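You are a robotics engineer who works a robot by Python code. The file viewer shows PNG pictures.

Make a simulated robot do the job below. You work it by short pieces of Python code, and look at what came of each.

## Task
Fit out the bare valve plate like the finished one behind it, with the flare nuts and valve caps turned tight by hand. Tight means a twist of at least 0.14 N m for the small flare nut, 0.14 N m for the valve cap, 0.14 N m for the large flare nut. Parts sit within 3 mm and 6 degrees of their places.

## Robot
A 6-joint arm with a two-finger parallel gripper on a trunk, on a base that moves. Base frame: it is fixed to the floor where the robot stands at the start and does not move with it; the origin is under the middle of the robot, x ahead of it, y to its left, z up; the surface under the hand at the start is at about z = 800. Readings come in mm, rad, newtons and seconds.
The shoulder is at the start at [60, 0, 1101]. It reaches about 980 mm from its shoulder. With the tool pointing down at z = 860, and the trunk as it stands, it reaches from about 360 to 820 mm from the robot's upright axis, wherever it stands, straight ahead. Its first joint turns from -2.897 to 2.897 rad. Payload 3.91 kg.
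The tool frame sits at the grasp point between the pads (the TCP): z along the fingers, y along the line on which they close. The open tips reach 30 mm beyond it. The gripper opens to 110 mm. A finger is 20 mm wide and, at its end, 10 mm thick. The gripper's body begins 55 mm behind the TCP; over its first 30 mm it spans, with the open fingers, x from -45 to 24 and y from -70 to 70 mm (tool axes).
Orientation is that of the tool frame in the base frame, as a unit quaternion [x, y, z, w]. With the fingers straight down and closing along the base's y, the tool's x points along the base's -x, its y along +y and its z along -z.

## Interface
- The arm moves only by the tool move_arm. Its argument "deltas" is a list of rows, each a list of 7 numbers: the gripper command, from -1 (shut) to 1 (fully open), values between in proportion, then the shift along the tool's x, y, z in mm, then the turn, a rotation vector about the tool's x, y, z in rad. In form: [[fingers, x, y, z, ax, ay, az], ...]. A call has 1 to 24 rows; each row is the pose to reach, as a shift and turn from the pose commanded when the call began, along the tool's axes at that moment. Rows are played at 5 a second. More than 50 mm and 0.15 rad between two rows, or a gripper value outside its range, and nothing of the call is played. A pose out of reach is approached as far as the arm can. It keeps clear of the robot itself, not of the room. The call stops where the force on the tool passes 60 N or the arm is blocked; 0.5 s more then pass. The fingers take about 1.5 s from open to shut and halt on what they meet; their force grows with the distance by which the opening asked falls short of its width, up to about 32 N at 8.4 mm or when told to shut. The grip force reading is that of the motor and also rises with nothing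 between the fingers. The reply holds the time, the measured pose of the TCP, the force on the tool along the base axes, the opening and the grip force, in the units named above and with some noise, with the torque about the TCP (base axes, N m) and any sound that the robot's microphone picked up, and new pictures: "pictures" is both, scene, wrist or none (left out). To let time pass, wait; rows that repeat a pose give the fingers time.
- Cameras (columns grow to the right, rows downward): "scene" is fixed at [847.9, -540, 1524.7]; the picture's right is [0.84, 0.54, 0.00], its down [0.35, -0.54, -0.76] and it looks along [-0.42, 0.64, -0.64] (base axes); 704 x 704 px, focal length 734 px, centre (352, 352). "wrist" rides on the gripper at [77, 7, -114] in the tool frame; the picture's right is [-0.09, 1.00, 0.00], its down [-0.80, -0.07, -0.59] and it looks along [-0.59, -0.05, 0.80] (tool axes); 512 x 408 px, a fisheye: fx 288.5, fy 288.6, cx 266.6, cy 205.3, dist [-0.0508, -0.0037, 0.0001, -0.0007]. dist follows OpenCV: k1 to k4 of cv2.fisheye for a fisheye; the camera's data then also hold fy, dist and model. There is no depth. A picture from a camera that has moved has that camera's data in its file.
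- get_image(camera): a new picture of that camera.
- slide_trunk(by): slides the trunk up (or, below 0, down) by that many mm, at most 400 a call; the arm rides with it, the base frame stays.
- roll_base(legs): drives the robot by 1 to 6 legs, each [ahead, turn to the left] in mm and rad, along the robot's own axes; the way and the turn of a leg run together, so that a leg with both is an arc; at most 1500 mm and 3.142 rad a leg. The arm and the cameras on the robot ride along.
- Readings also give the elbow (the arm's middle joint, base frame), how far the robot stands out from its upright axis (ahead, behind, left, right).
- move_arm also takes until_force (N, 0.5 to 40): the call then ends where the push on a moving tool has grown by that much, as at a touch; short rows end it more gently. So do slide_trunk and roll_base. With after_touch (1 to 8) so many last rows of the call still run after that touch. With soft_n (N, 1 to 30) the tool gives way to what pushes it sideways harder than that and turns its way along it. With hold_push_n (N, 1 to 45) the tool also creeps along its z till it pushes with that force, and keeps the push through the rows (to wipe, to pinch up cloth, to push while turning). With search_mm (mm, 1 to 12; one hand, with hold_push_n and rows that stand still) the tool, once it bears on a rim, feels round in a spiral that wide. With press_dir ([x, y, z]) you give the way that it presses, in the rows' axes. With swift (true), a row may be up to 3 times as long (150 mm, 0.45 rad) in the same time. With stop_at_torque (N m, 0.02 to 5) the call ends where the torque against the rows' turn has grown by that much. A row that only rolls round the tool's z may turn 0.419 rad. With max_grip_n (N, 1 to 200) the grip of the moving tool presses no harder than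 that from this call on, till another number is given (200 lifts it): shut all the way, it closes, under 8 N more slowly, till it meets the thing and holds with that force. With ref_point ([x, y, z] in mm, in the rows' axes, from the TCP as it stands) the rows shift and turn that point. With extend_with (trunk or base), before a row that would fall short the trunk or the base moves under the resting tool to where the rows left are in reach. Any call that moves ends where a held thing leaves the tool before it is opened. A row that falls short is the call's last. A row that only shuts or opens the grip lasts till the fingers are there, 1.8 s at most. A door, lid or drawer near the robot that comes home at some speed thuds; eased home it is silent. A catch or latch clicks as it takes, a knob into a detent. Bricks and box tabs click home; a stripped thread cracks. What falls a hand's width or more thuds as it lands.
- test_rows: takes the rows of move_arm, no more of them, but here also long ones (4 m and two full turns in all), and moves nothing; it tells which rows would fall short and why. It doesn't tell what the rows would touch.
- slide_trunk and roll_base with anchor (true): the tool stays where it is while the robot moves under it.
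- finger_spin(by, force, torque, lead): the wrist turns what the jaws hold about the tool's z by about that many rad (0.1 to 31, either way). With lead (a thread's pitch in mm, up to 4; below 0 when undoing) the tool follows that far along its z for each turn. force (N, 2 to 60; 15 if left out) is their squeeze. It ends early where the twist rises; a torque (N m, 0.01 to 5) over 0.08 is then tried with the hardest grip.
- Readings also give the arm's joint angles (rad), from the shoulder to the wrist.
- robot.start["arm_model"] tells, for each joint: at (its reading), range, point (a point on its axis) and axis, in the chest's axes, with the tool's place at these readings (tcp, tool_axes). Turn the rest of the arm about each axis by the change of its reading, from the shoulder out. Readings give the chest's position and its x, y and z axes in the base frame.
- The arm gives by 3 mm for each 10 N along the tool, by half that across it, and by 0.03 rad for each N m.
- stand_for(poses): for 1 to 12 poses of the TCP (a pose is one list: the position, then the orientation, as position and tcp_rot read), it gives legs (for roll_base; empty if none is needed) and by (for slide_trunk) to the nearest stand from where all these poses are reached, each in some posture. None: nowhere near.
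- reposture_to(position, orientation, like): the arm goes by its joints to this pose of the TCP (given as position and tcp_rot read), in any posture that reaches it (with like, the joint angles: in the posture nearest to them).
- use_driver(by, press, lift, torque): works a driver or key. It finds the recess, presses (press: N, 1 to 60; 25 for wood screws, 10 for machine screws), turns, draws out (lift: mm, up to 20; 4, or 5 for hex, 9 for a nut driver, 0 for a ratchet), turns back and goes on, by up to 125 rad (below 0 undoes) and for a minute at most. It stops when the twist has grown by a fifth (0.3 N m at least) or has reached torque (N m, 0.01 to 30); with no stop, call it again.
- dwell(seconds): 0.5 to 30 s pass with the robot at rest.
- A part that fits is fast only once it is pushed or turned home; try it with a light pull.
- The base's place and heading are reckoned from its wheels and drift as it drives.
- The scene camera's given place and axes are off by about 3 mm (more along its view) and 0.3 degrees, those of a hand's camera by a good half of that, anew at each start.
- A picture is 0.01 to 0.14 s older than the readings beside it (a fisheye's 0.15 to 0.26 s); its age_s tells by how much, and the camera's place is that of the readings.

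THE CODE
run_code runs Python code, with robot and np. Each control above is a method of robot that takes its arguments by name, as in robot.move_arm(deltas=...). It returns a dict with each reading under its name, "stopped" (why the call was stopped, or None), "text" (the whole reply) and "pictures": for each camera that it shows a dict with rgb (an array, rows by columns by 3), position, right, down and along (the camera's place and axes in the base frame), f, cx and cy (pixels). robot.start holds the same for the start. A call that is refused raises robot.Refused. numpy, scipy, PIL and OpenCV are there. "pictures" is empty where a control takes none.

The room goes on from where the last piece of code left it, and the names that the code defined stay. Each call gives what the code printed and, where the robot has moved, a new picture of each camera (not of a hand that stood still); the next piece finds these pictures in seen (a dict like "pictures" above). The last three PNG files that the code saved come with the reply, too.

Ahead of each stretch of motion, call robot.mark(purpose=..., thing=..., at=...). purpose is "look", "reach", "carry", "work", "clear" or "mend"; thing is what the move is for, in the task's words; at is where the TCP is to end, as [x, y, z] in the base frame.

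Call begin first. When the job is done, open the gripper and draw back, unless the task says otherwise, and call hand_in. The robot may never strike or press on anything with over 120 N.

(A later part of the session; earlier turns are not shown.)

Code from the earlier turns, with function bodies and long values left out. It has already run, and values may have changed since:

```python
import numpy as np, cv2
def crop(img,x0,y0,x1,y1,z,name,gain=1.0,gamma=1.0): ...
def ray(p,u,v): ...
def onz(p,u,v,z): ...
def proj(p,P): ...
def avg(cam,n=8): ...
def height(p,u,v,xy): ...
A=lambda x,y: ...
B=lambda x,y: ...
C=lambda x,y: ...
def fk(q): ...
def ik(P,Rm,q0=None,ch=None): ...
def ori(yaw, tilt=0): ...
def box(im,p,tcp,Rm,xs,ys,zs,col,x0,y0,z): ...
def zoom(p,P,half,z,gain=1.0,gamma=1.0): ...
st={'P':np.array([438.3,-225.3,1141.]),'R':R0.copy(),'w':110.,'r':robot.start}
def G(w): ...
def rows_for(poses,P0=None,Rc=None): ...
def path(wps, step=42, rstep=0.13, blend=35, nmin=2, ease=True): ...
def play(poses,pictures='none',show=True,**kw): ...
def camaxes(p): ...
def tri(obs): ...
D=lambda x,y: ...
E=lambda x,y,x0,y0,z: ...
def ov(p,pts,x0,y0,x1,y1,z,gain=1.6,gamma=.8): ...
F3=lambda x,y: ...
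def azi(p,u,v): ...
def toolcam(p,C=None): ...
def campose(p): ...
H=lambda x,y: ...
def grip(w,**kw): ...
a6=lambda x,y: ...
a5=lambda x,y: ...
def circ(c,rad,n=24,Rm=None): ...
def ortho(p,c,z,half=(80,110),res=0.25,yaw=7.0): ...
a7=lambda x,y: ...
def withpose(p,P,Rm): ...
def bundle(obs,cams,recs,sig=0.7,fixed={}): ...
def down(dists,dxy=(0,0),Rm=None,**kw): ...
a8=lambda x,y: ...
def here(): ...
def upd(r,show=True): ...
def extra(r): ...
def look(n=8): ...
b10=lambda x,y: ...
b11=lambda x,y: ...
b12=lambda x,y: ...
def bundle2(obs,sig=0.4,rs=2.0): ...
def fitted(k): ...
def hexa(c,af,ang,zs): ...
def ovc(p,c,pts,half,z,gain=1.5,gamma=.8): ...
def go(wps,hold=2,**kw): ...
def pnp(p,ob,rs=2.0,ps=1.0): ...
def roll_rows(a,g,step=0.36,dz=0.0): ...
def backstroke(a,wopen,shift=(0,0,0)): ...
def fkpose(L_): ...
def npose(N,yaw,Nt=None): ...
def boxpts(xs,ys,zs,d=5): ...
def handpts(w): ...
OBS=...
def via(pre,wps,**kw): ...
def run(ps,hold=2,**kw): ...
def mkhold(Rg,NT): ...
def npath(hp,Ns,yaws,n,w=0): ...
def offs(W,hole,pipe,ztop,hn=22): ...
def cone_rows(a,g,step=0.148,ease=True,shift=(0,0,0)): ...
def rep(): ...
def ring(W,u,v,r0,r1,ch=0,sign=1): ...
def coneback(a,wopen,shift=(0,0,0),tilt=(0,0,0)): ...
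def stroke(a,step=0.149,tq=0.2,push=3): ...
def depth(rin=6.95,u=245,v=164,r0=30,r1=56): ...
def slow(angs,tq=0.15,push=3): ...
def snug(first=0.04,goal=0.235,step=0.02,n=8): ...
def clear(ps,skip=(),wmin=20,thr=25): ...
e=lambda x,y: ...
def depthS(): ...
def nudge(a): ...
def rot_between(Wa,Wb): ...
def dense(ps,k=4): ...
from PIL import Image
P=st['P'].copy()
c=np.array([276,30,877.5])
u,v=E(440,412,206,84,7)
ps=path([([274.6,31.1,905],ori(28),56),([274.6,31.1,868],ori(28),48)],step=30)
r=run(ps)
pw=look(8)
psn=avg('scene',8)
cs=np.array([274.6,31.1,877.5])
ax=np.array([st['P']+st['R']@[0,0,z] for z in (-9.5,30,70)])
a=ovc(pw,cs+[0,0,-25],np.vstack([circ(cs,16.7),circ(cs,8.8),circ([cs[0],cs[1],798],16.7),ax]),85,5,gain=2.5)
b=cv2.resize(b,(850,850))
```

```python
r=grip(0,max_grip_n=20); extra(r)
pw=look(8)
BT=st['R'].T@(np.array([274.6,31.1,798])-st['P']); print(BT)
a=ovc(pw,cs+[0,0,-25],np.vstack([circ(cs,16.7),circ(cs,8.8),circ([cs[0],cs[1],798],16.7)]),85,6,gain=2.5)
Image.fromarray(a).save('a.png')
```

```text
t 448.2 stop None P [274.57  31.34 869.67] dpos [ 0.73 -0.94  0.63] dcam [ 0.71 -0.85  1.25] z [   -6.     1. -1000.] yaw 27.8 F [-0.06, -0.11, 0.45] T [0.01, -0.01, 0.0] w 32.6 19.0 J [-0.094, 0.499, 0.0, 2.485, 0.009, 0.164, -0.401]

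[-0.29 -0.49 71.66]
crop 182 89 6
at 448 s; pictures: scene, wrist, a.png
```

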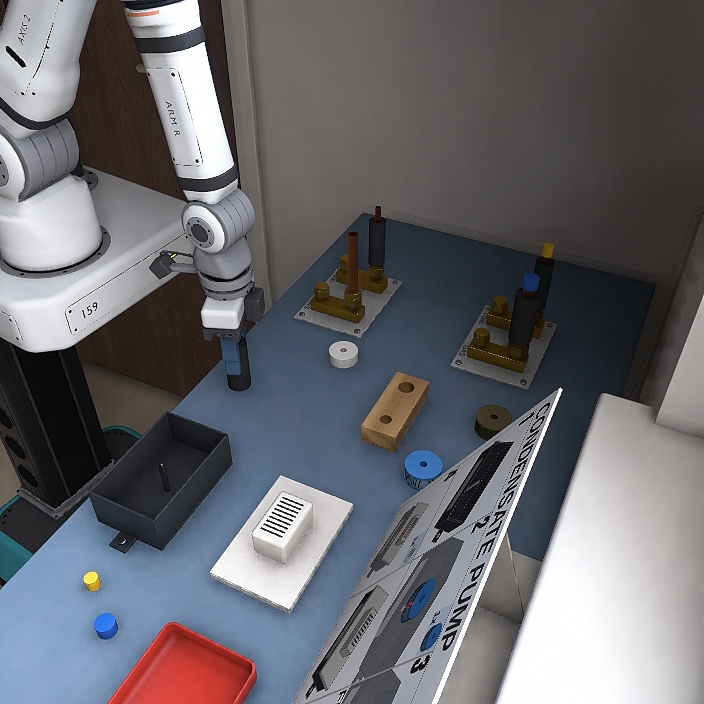

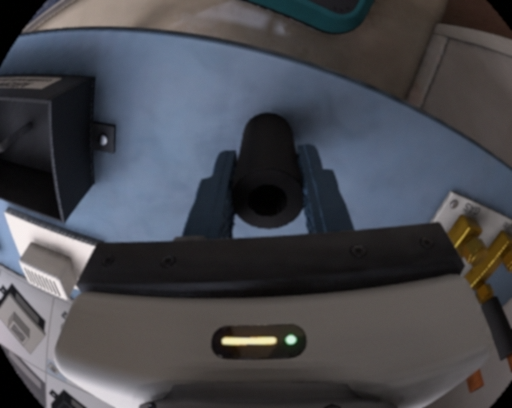

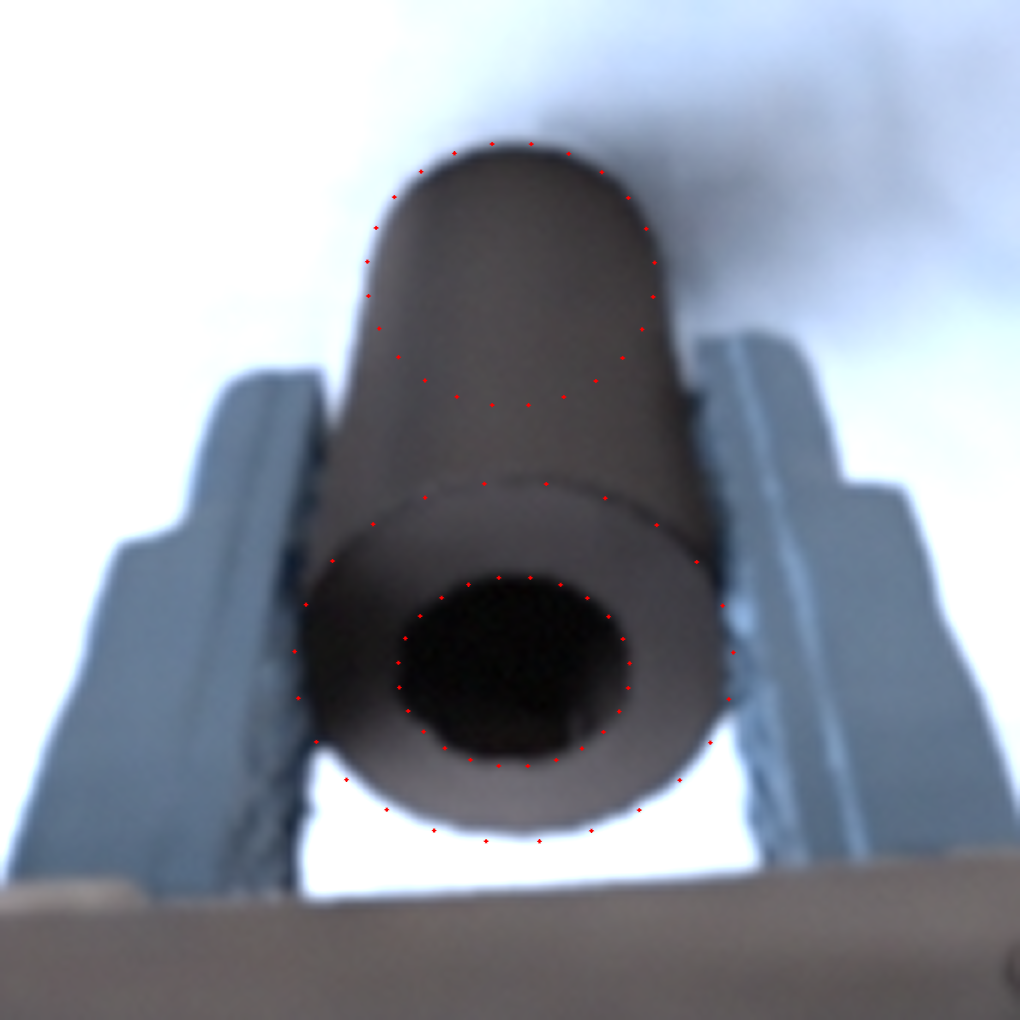

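```python
BT=np.array([-0.1,-0.1,71.6])
robot.mark(purpose='carry',thing='large sleeve',at=[330.6,250.2,928])
P=st['P'].copy()
ps=path([(P+[0,0,50],ori(28),0),([305,150,1040],ori(31),0),([327,232,1053],ori(33),0),([330.6,250.2,1050],ori(33),0),([330.6,250.2,1038],ori(33),0)],blend=25)
for p_,R_,w_ in ps:
    b=p_+R_@BT; print(np.round(b),round(np.hypot(b[0]-330.6,b[1]-250.2)))
OBS.pop('sleeveL',None); clear(ps)
r=run(ps); extra(r)
pw=look(8); psn=avg('scene',10)
b=st['P']+st['R']@BT; print(b)
a=ovc(pw,b,np.vstack([circ([330.6,250.2,z],7.9,12) for z in (858,900)]),70,6,gain=2); c=ovc(psn,[334,252,961],[],35,12,gain=2)
Image.fromarray(np.hstack([a,c])).save('a.png')
```

```text
[274.  31. 820.] 226
[277.  41. 855.] 216
[284.  66. 883.] 190
[290.  93. 910.] 163
[297. 120. 938.] 135
[305. 148. 962.] 105
[314. 183. 974.] 69
[324. 220. 979.] 31
[330. 246. 976.] 5
[331. 250. 966.] 0
{}
t 450.7 stop None P [ 329.08  248.99 1037.63] dpos [ 1.02 -0.29  0.87] dcam [-0.85 -1.74  2.05] z [   -1.    -1. -1000.] yaw 33.0 F [0.24, 0.04, -0.24] T [-0.02, -0.02, -0.01] w 32.6 18.3 J [-0.588, 0.3, 0.0, 2.037, 0.0, 0.806, 0.012]

[329.15 248.91 966.03]
crop 197 65 6
crop 317 197 12
at 451 s; pictures: scene, wrist, a.png
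```

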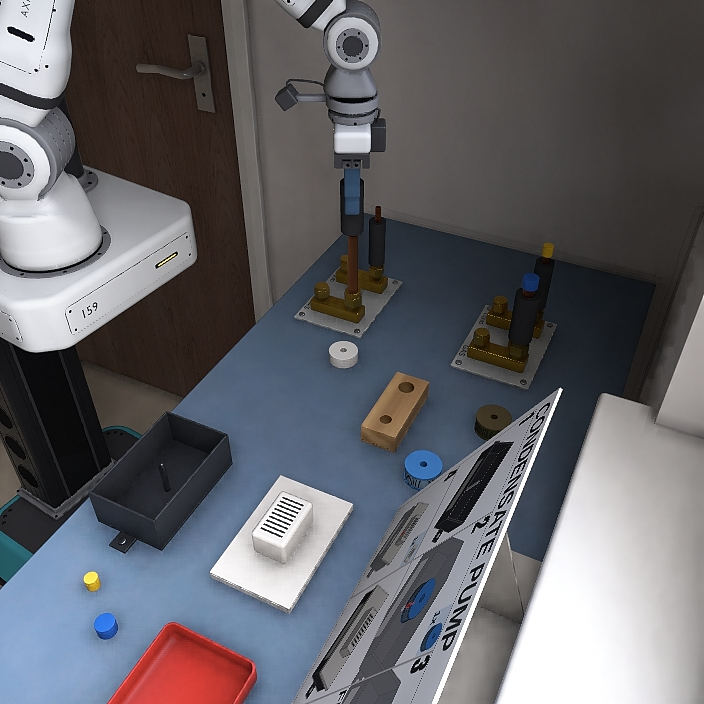

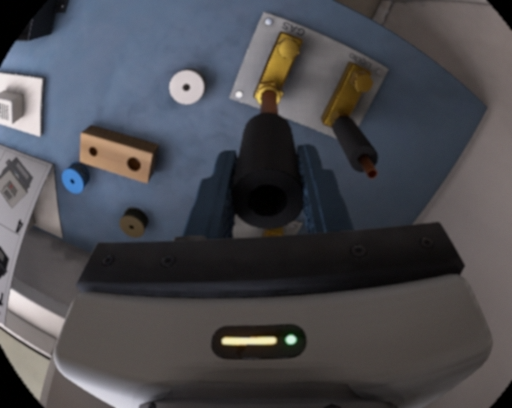

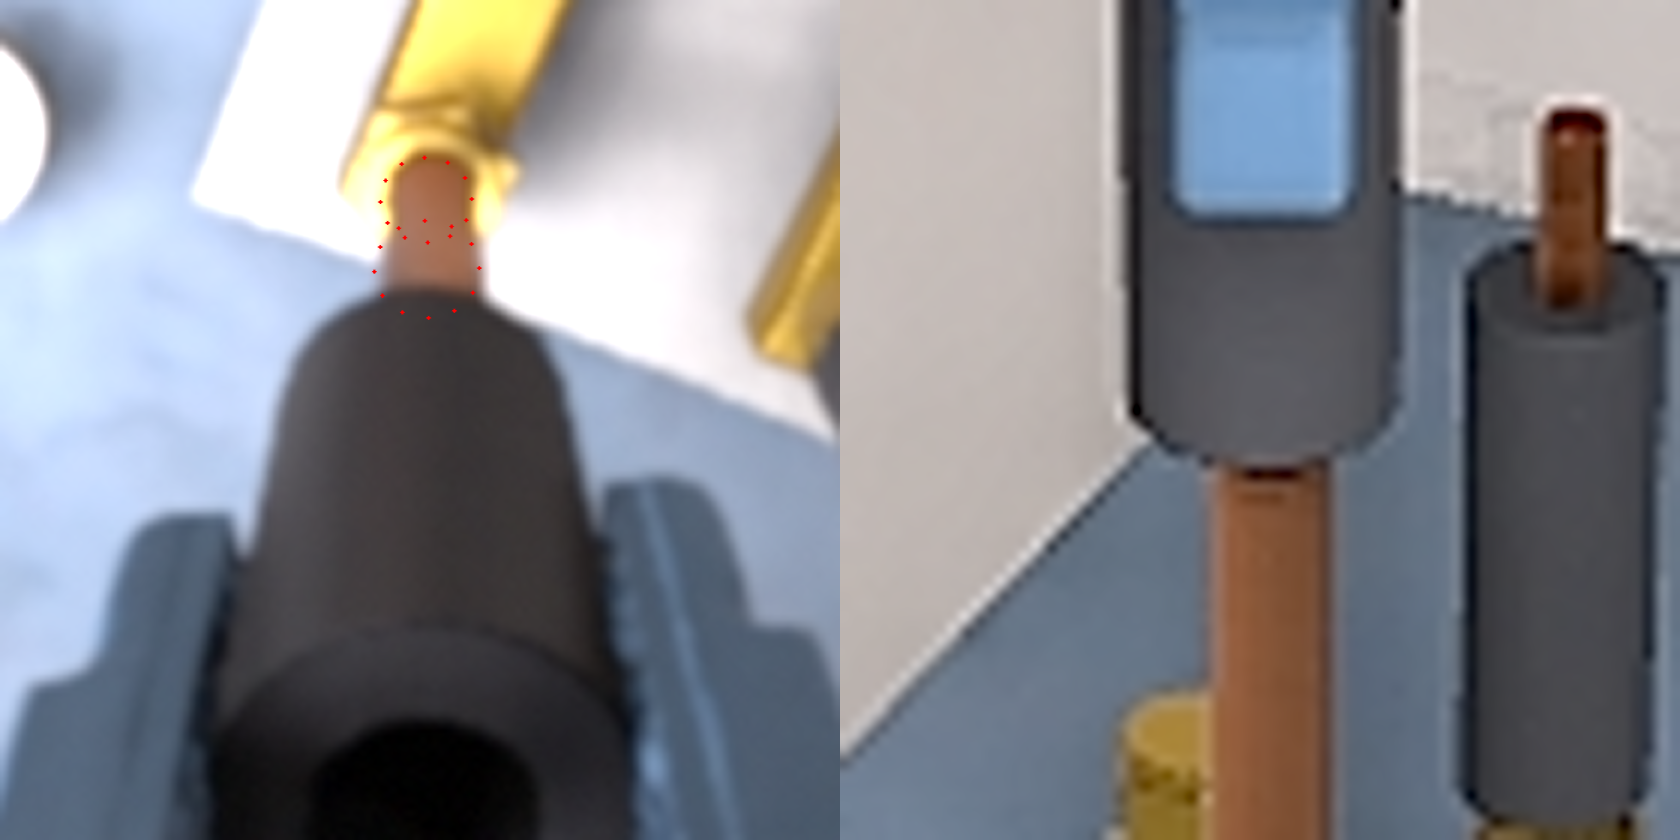

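```python
r=down([1.5,4,7,11,16],(0.5,1.3),until_force=2.5); extra(r)
pw=look(6); psn=avg('scene',8)
b=st['P']+st['R']@BT; print(b)
a=ovc(pw,b,[],70,6,gain=2); c=ovc(psn,[334,252,961],[],35,12,gain=2)
Image.fromarray(np.hstack([a,c])).save('a.png')
```

```text
t 452.1 stop None P [ 328.99  250.   1020.18] dpos [ 0.71  0.1  -0.08] dcam [ 1.56 -1.84  1.4 ] z [   -2.    -1. -1000.] yaw 33.0 F [0.0, 0.7, 0.6] T [-0.03, 0.05, -0.03] w 32.6 18.5 J [-0.59, 0.33, 0.0, 2.051, 0.0, 0.763, 0.014]

[328.99 249.88 948.58]
crop 197 65 6
crop 317 197 12
at 452 s; pictures: scene, wrist, a.png
```

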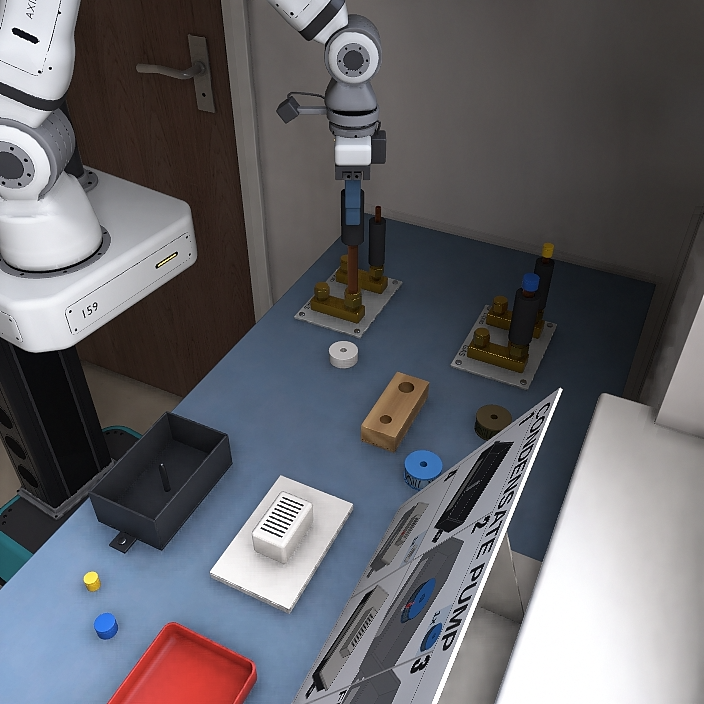

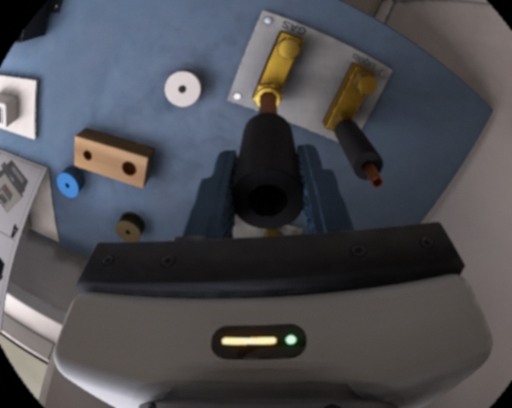

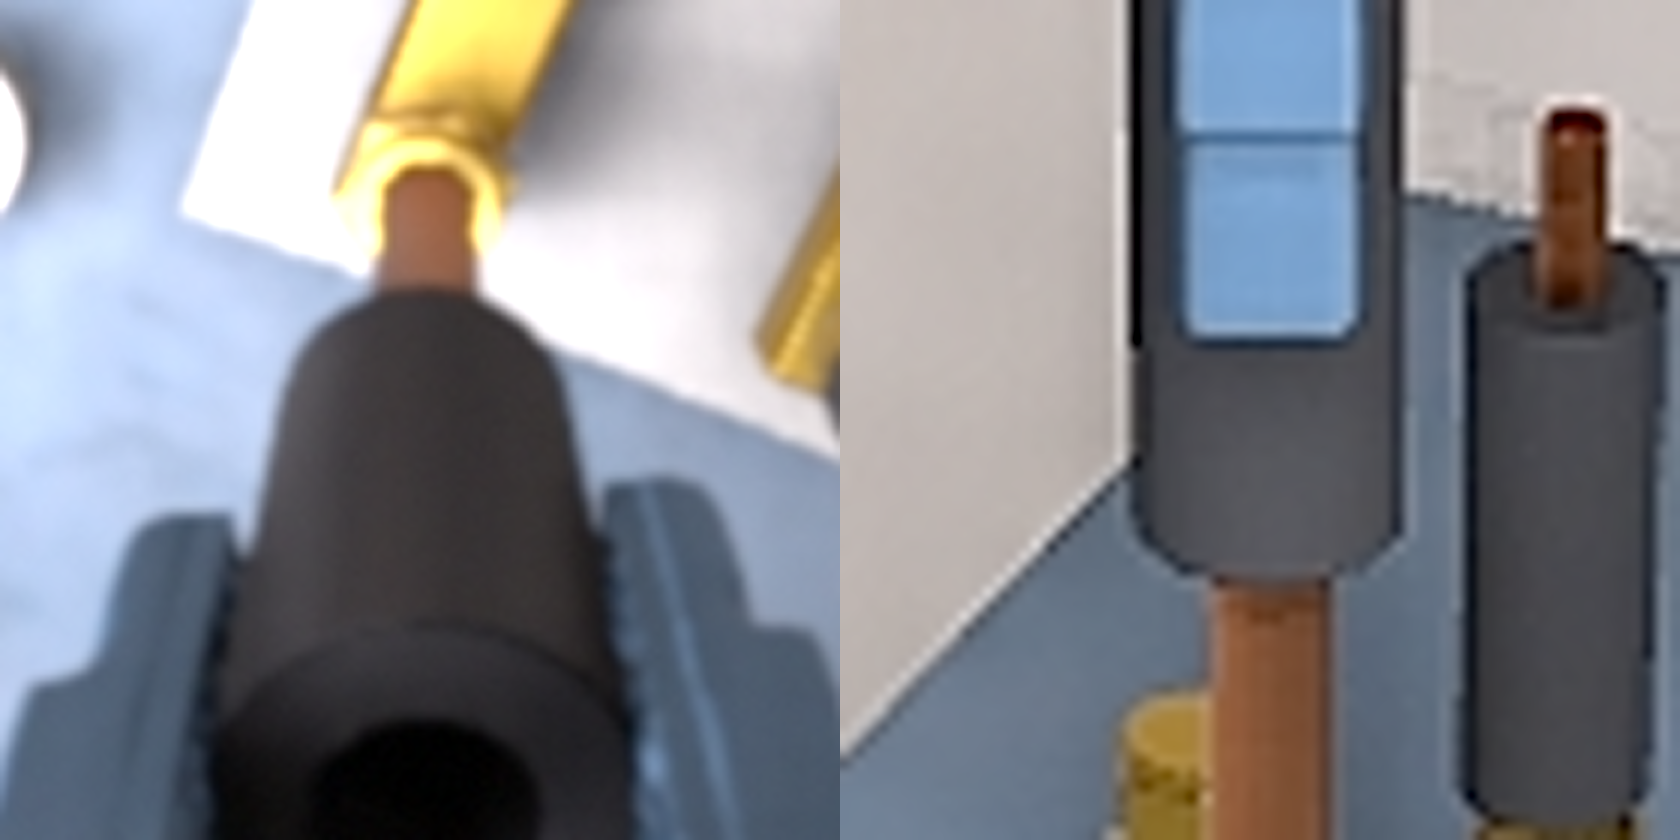

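```python
r=down([10,30,50,70,83,87,90,93,96],(0.2,0.2),until_force=3.0); extra(r)
pw=look(6); psn=avg('scene',8)
b=st['P']+st['R']@BT; print(b)
a=ovc(pw,b,[],70,6,gain=2); c=ovc(psn,[334,252,880],[],42,10,gain=2)
Image.fromarray(np.hstack([a,c])).save('a.png')
```

```text
t 456.9 stop stopped in row 9: the force on the tool changed by as much as was asked; the commanded pose now lies on the row's line, as far along as the tool got P [331.04 251.36 929.54] dpos [-1.24 -1.66 -0.04] dcam [-1.41 -1.61 -0.83] z [    1.     1. -1000.] yaw 32.9 F [0.0, -0.2, 1.9] T [0.01, 0.0, 0.02] w 32.1 18.5 J [-0.59, 0.506, 0.0, 2.096, 0.0, 0.538, 0.016]
stopped in row 9: the force on the tool changed by as much as was asked; the commanded pose now lies on the row's line, as far along as the tool got
[331.28 251.4  857.94]
crop 197 65 6
crop 310 236 10
at 457 s; pictures: scene, wrist, a.png
```

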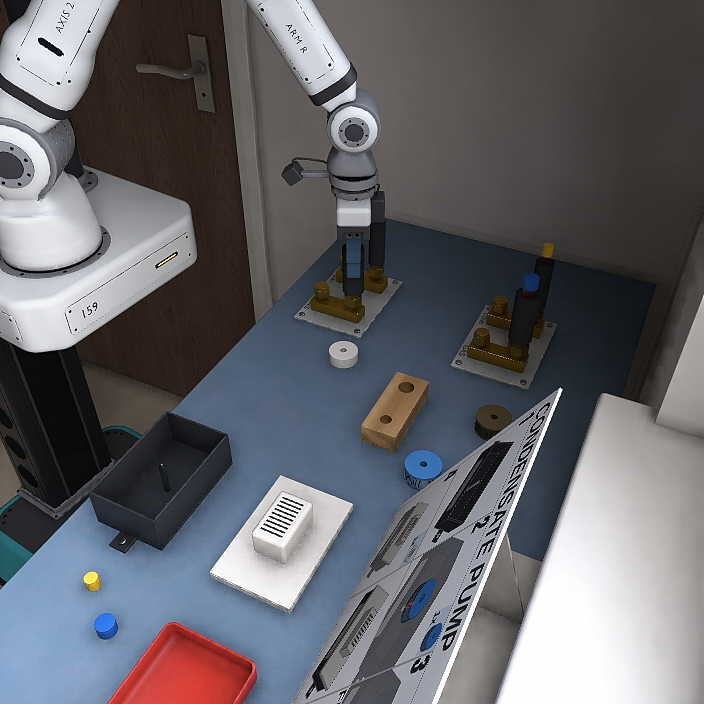

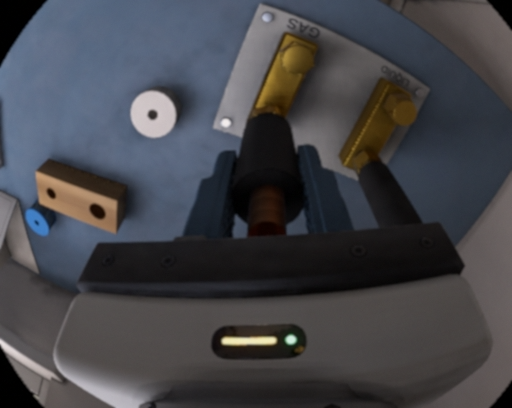

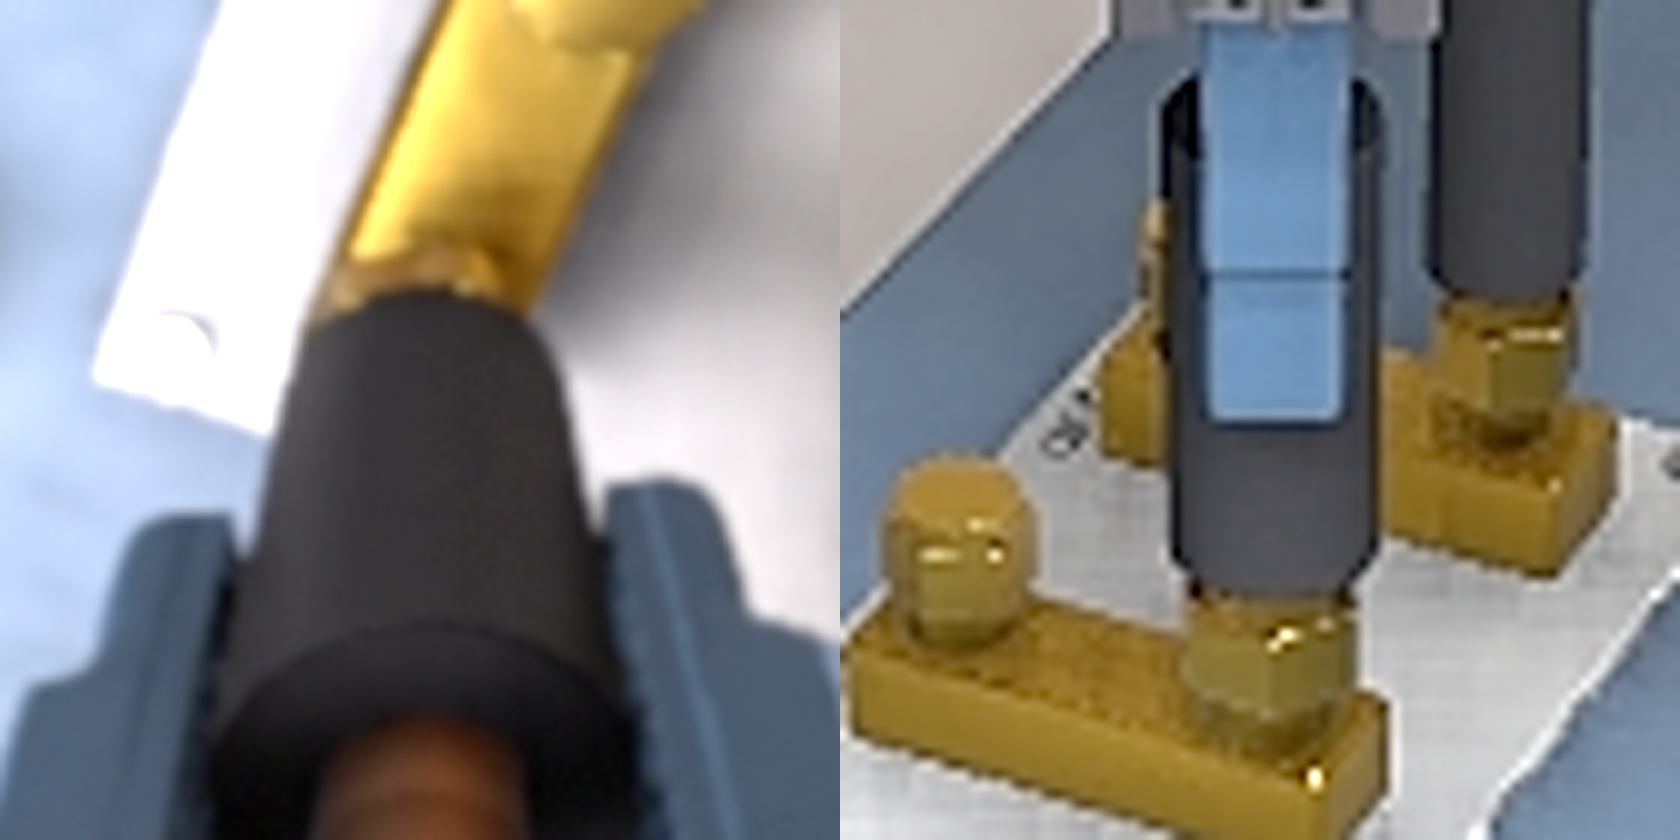

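```python
psn=avg('scene',16)
a=ov(psn,[],70,560,130,650,10,gain=1.3)
b=ov(psn,[],510,230,570,320,10,gain=1.8)
Image.fromarray(np.hstack([a,b])).save('a.png')
for n,(u,v,z) in dict(boxA=(90,492,860),boxB=(143,531,860),boxC=(230,433,860),boxD=(168,412,860),tab=(112,545,800),trayA=(172,623,820),trayB=(256,667,820),trayC=(108,703,820),lidA=(212,572,806),lidB=(289,607,806)).items():
    print(n,np.round(onz(psn,u,v,z)-[4,2,0]))
```

```text
boxA [ 298. -253.  860.]
boxB [ 388. -258.  860.]
boxC [372. -94. 860.]
boxD [ 281. -109.  860.]
tab [ 331. -267.  800.]
trayA [ 469. -307.  820.]
trayB [ 572. -297.  820.]
trayC [ 476. -401.  820.]
lidA [ 456. -233.  806.]
lidB [ 554. -221.  806.]
at 457 s; pictures: a.png
```

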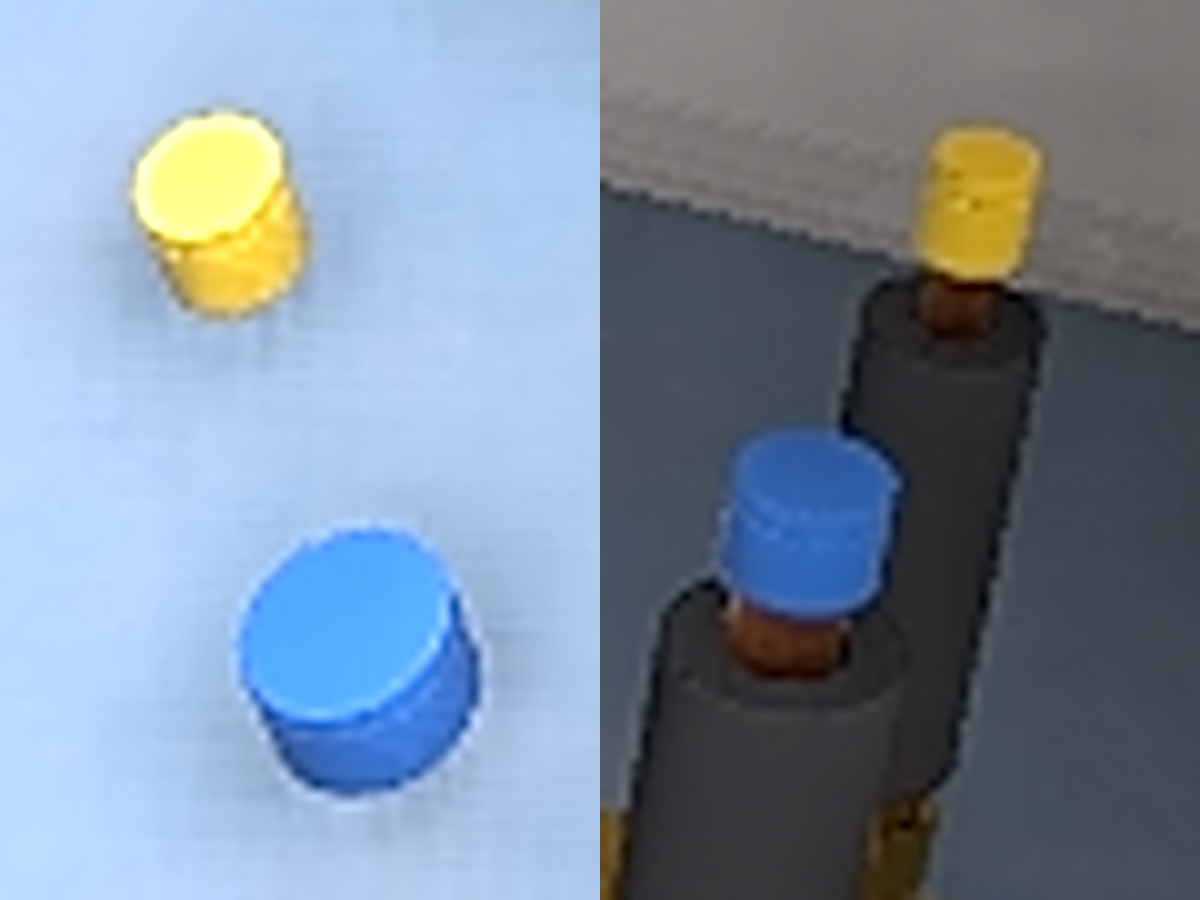

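```python
yt=E(210,177,70,560,10); bt=E(347,625,70,560,10)
pts=[]
for (u,v),rad in ((yt,7.3),(bt,10.5)):
    c=onz(psn,u,v,815.5); print(c, c-[4,2,0])
    pts+= [circ(c,rad,20),circ([c[0],c[1],799.5],rad,20)]
a=ov(psn,np.vstack(pts),70,560,130,650,12,gain=1.0)
pts=[]
for (u,v),rad in ((E(987-600,157,510,230,10),7.3),(E(815-600,473,510,230,10),10.5)):
    c=onz(psn,u,v,964.5); print(c)
    pts+= [circ(c,rad,20),circ([c[0],c[1],948.5],rad,20)]
b=ov(psn,np.vstack(pts),510,230,570,320,12,gain=1.8)
Image.fromarray(np.hstack([a,b])).save('a.png')
a=ov(psn,[],60,400,260,660,4,gain=1.6)
Image.fromarray(a).save('b.png')
```

```text
[ 357.47 -312.82  815.5 ] [ 353.47 -314.82  815.5 ]
[ 410.63 -341.76  815.5 ] [ 406.63 -343.76  815.5 ]
[591.94 370.31 964.5 ]
[602.34 281.63 964.5 ]
at 457 s; pictures: a.png, b.png
```

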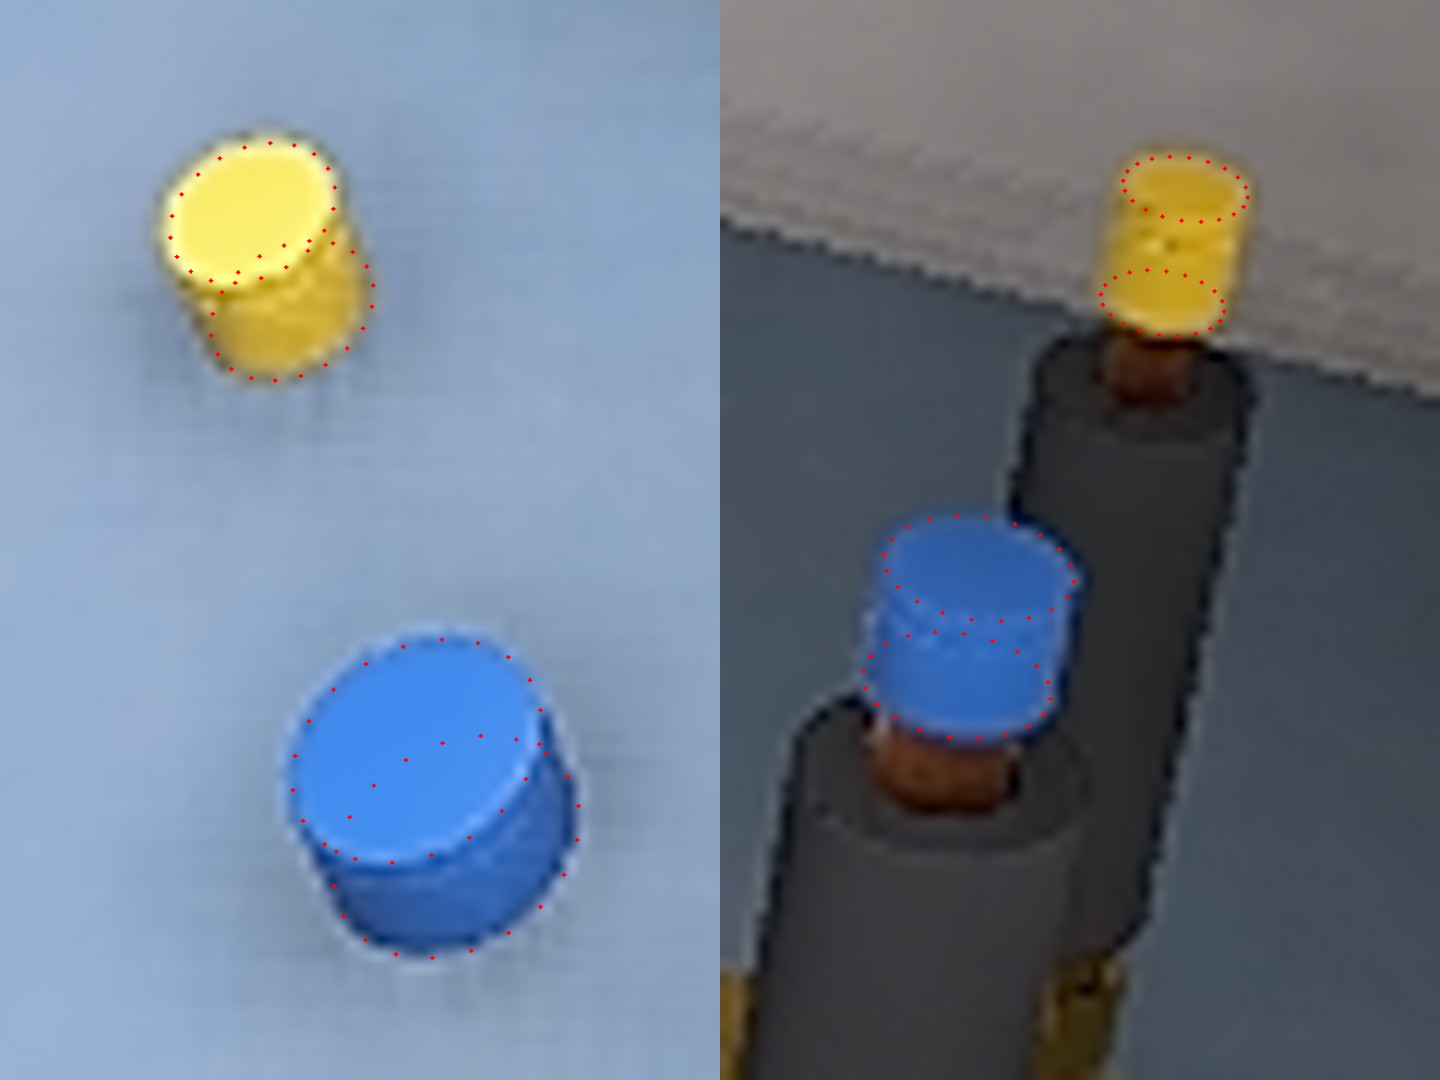

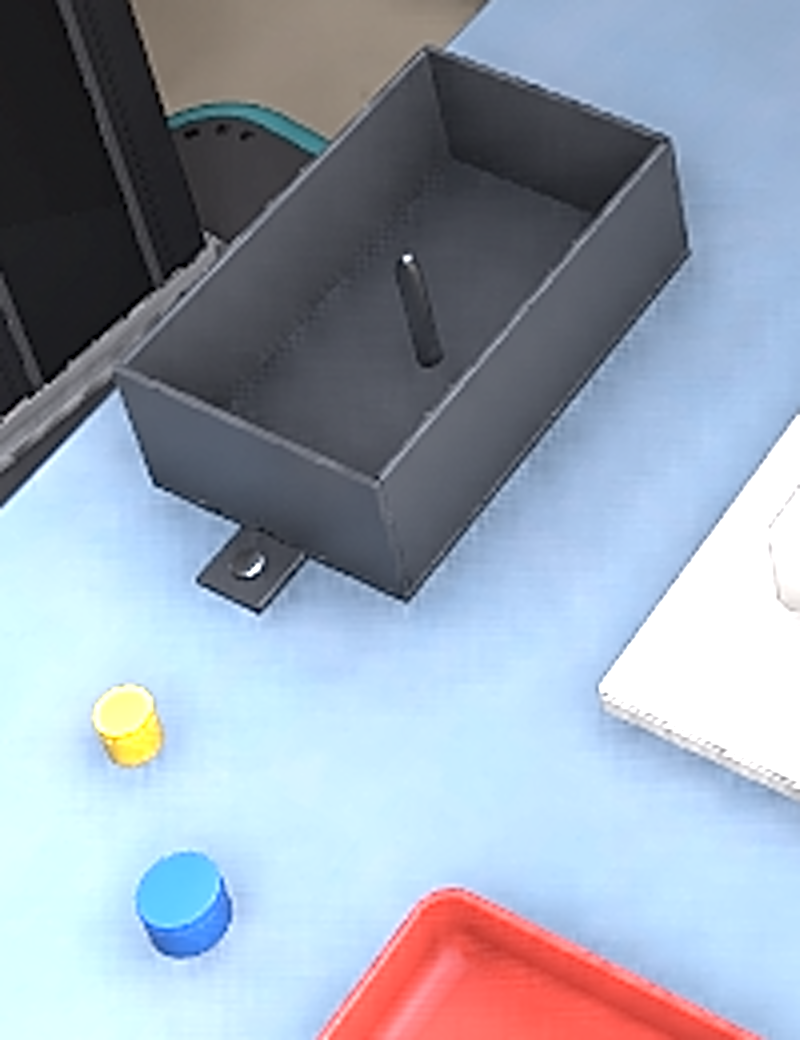

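```python
B_=E(380,483,60,400,4); Bb=E(407,600,60,400,4)
pb=onz(psn,*Bb,799.5); zs=np.arange(840,890); zt=zs[np.argmin([np.linalg.norm(onz(psn,*B_,z)[:2]-pb[:2]) for z in zs])]; print('box top',zt,pb)
cor=[onz(psn,*E(x,y,60,400,4),zt)[:2]-[4,2] for x,y in ((118,370),(380,483),(668,140),(430,47))]; print(np.round(cor))
k=0
for i in range(4):
    for t in np.linspace(0,1,14,endpoint=False):
        q=cor[i]*(1-t)+cor[(i+1)%4]*t; OBS['w9%d'%k]=(q[0],q[1],5,float(zt)); k+=1
OBS['sleeveL']=(330.6,250.2,17,938); OBS['blue']=(406.6,-343.8,11,815); OBS['tray']=(480,-318,14,822)
P=st['P'].copy()
pre=[(P,st['R'],50)]
wps=[(P+[0,0,90],st['R'],50),([340,150,1022],ori(30),48),([352,-230,965],ori(14),44),([353.5,-315,925],ori(10),42),([353.5,-315,872],ori(10),42)]
ps=via(pre,wps,step=46)[1:]; print(len(ps)); clear(ps)
tr=robot.test_rows(deltas=rows_for(ps))['text']; print(tr)
if 'every row' in tr:
    robot.mark(purpose='clear',thing='large sleeve',at=[331,251,1020])
    grip(50)
    robot.mark(purpose='reach',thing='small (yellow) dust cap',at=[353.5,-315,831])
    wps[0]=(st['P']+[0,0,90],st['R'],50)
    ps=path(wps,step=46); r=run(ps); extra(r)
    pw=look(8); psn=avg('scene',8)
    c=np.array([353.5,-315,814])
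    a=ovc(pw,c,np.vstack([circ(c,7.6),circ(c-[0,0,16],7.6)]),35,12,gain=1.0)
    b=ovc(psn,[322,300,900],[],70,6)
    Image.fromarray(np.hstack([a,b])).save('a.png')
```

```text
box top 854 [ 387.2  -237.62  799.5 ]
[[ 292. -251.]
 [ 384. -238.]
 [ 366.  -94.]
 [ 274. -105.]]
18
{('pipeL', 'finger'): (15.8, 0), ('sleeveL', 'finger'): (7.3, 0)}
every row is in reach
t 457.4 stop None P [330.76 251.17 928.64] dpos [-0.86 -1.47  0.56] dcam [-1.06 -1.43 -0.16] z [   -0.    -0. -1000.] yaw 32.9 F [-0.03, -0.23, 0.45] T [0.02, 0.0, 0.01] w 50.1 0.0 J [-0.59, 0.508, 0.0, 2.096, 0.0, 0.538, 0.016]
t 461.7 stop None P [ 352.54 -315.44  872.09] dpos [ 0.36 -1.96  0.91] dcam [ 0.75 -3.19  0.59] z [    2.    -3. -1000.] yaw 10.4 F [-0.44, 0.23, -0.66] T [-0.04, -0.01, -0.03] w 41.7 0.2 J [0.675, 0.71, 0.0, 1.913, -0.002, 0.515, -0.855]

crop 233 108 12
crop 293 181 6
at 462 s; pictures: scene, wrist, a.png
```

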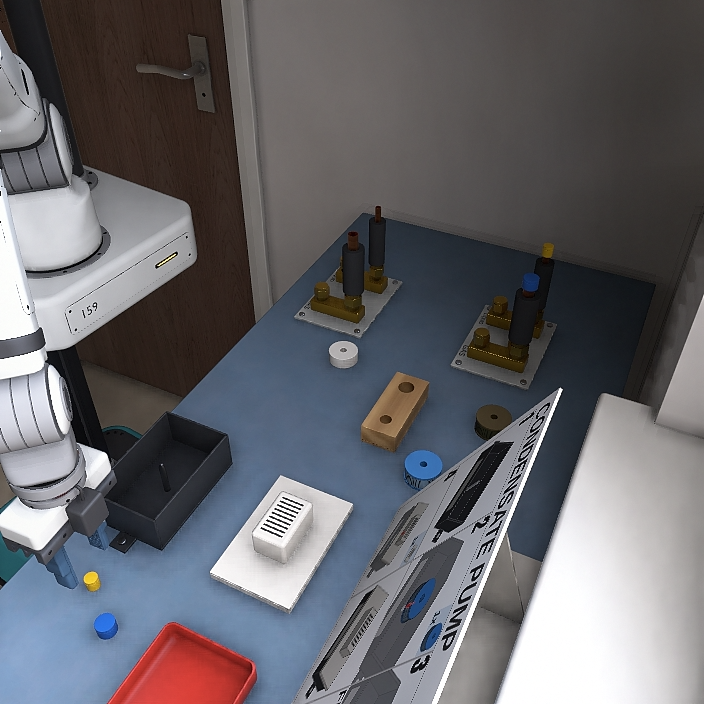

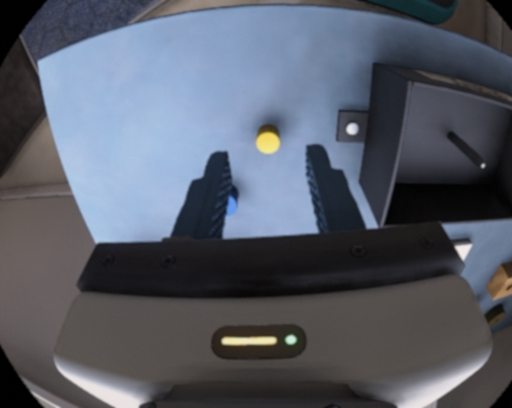

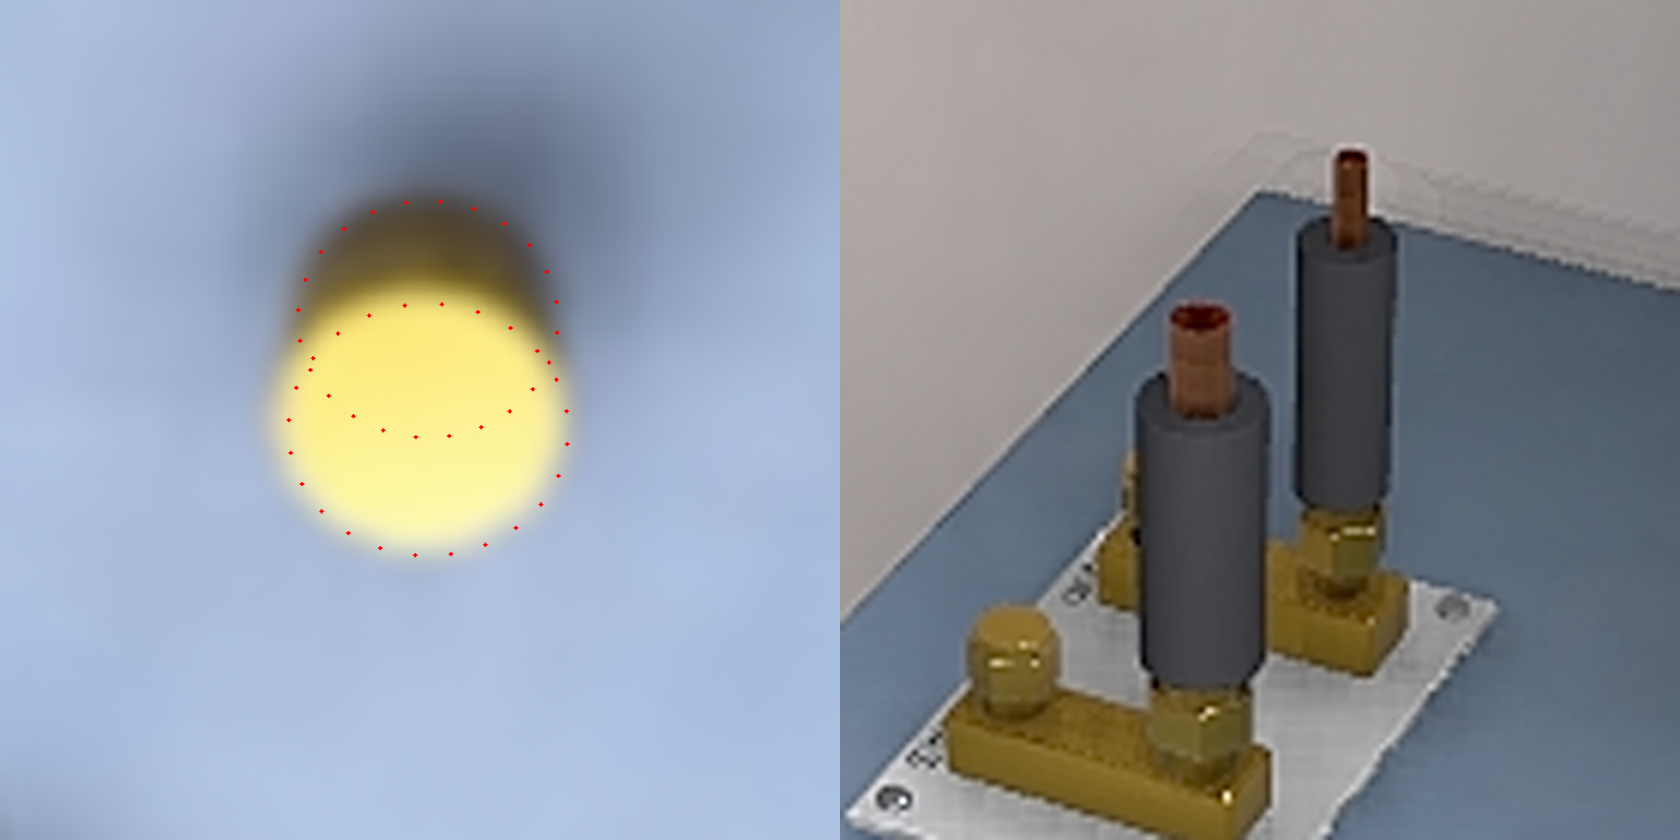

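```python
cy_=onz(pw,*E(422,419,233,108,12),814); print(cy_)
ps=path([([cy_[0],cy_[1],850],ori(10),34),([cy_[0],cy_[1],831.5],ori(10),28)],step=22)
r=run(ps); extra(r)
pw=look(8); psn=avg('scene',8)
ax=np.array([st['P']+st['R']@[0,0,z] for z in (st['P'][2]-814,)])
a=ovc(pw,cy_,np.vstack([circ(cy_,7.8),circ(cy_-[0,0,16],7.8),ax]),45,10,gain=1.2)
b=ovc(psn,cy_+[4,2,0],[],45,10,gain=1.2)
Image.fromarray(np.hstack([a,b])).save('a.png')
```

```text
[ 352.8  -315.38  814.  ]
t 463.0 stop None P [ 353.58 -315.37  831.39] dpos [ 0.52 -1.53  0.81] dcam [ 1.   -1.42  1.99] z [   -2.     2. -1000.] yaw 9.8 F [0.47, 0.1, -0.35] T [0.02, -0.01, -0.03] w 28.5 0.1 J [0.674, 0.798, 0.0, 1.894, 0.0, 0.452, -0.845]

crop 223 127 10
crop 45 533 10
at 463 s; pictures: scene, wrist, a.png
```

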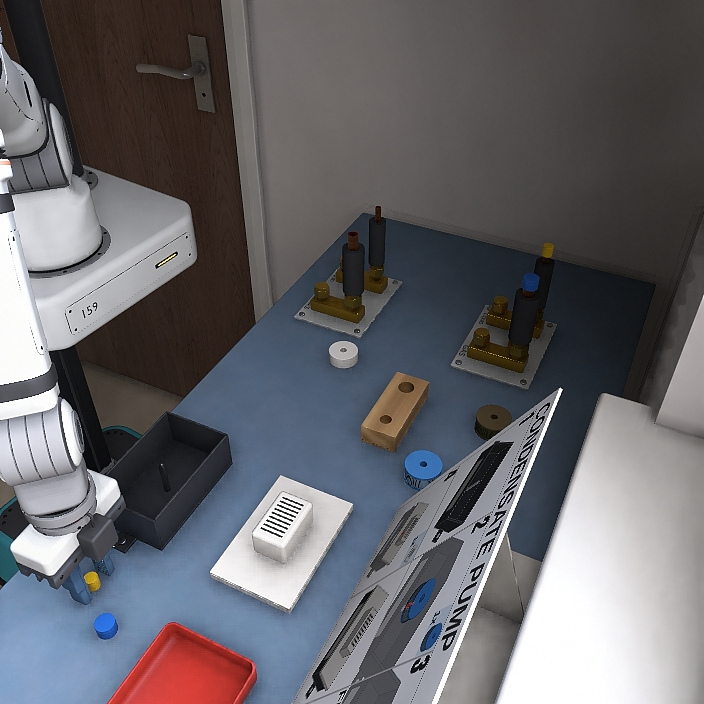

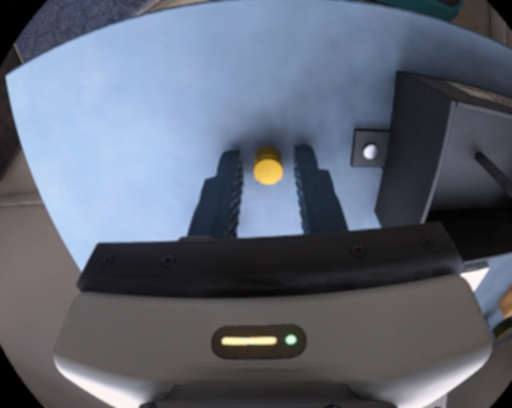

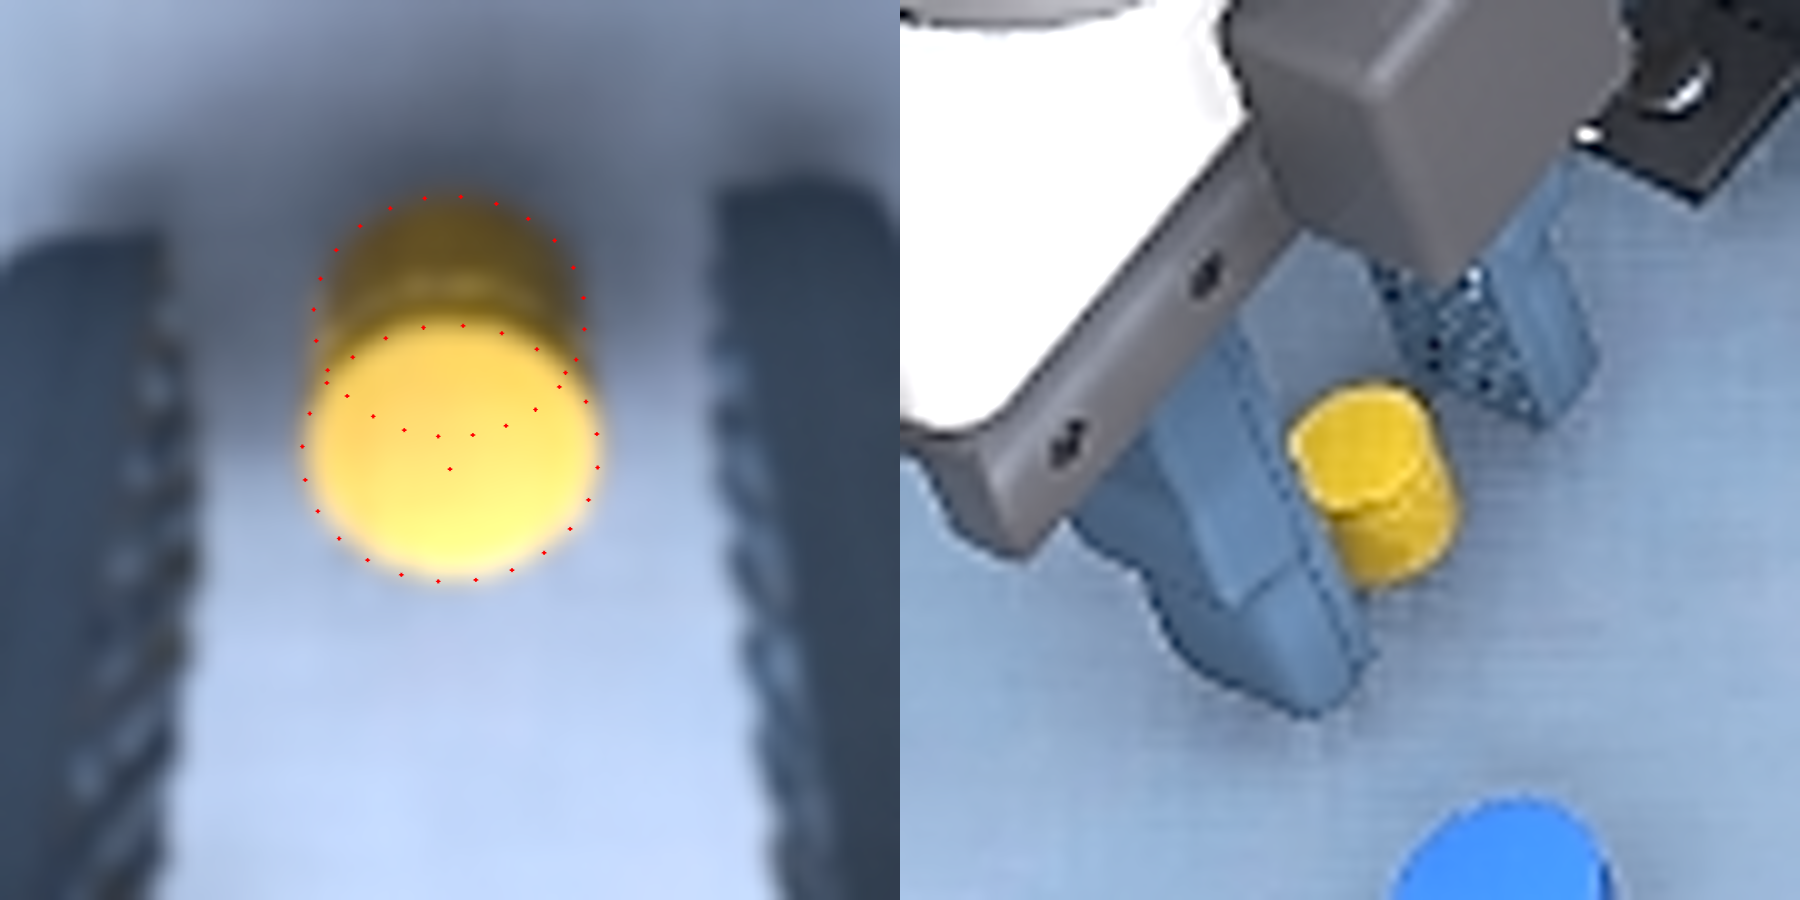

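```python
r=grip(0,max_grip_n=25); extra(r)
pw=look(8); psn=avg('scene',8)
a=ovc(pw,cy_,np.vstack([circ(cy_,7.8),circ(cy_-[0,0,16],7.8)]),45,10,gain=1.5)
b=ovc(psn,cy_+[4,2,0],[],45,10,gain=1.2)
Image.fromarray(np.hstack([a,b])).save('a.png')
```

```text
t 464.2 stop None P [ 354.08 -315.76  831.78] dpos [ 0.42 -1.34  0.12] dcam [ 0.94 -1.31  1.26] z [   -2.     2. -1000.] yaw 9.8 F [-0.12, 0.08, 0.35] T [-0.02, 0.0, -0.01] w 14.6 22.1 J [0.674, 0.798, 0.0, 1.892, 0.0, 0.454, -0.845]

crop 223 126 10
crop 45 533 10
at 464 s; pictures: scene, wrist, a.png
```

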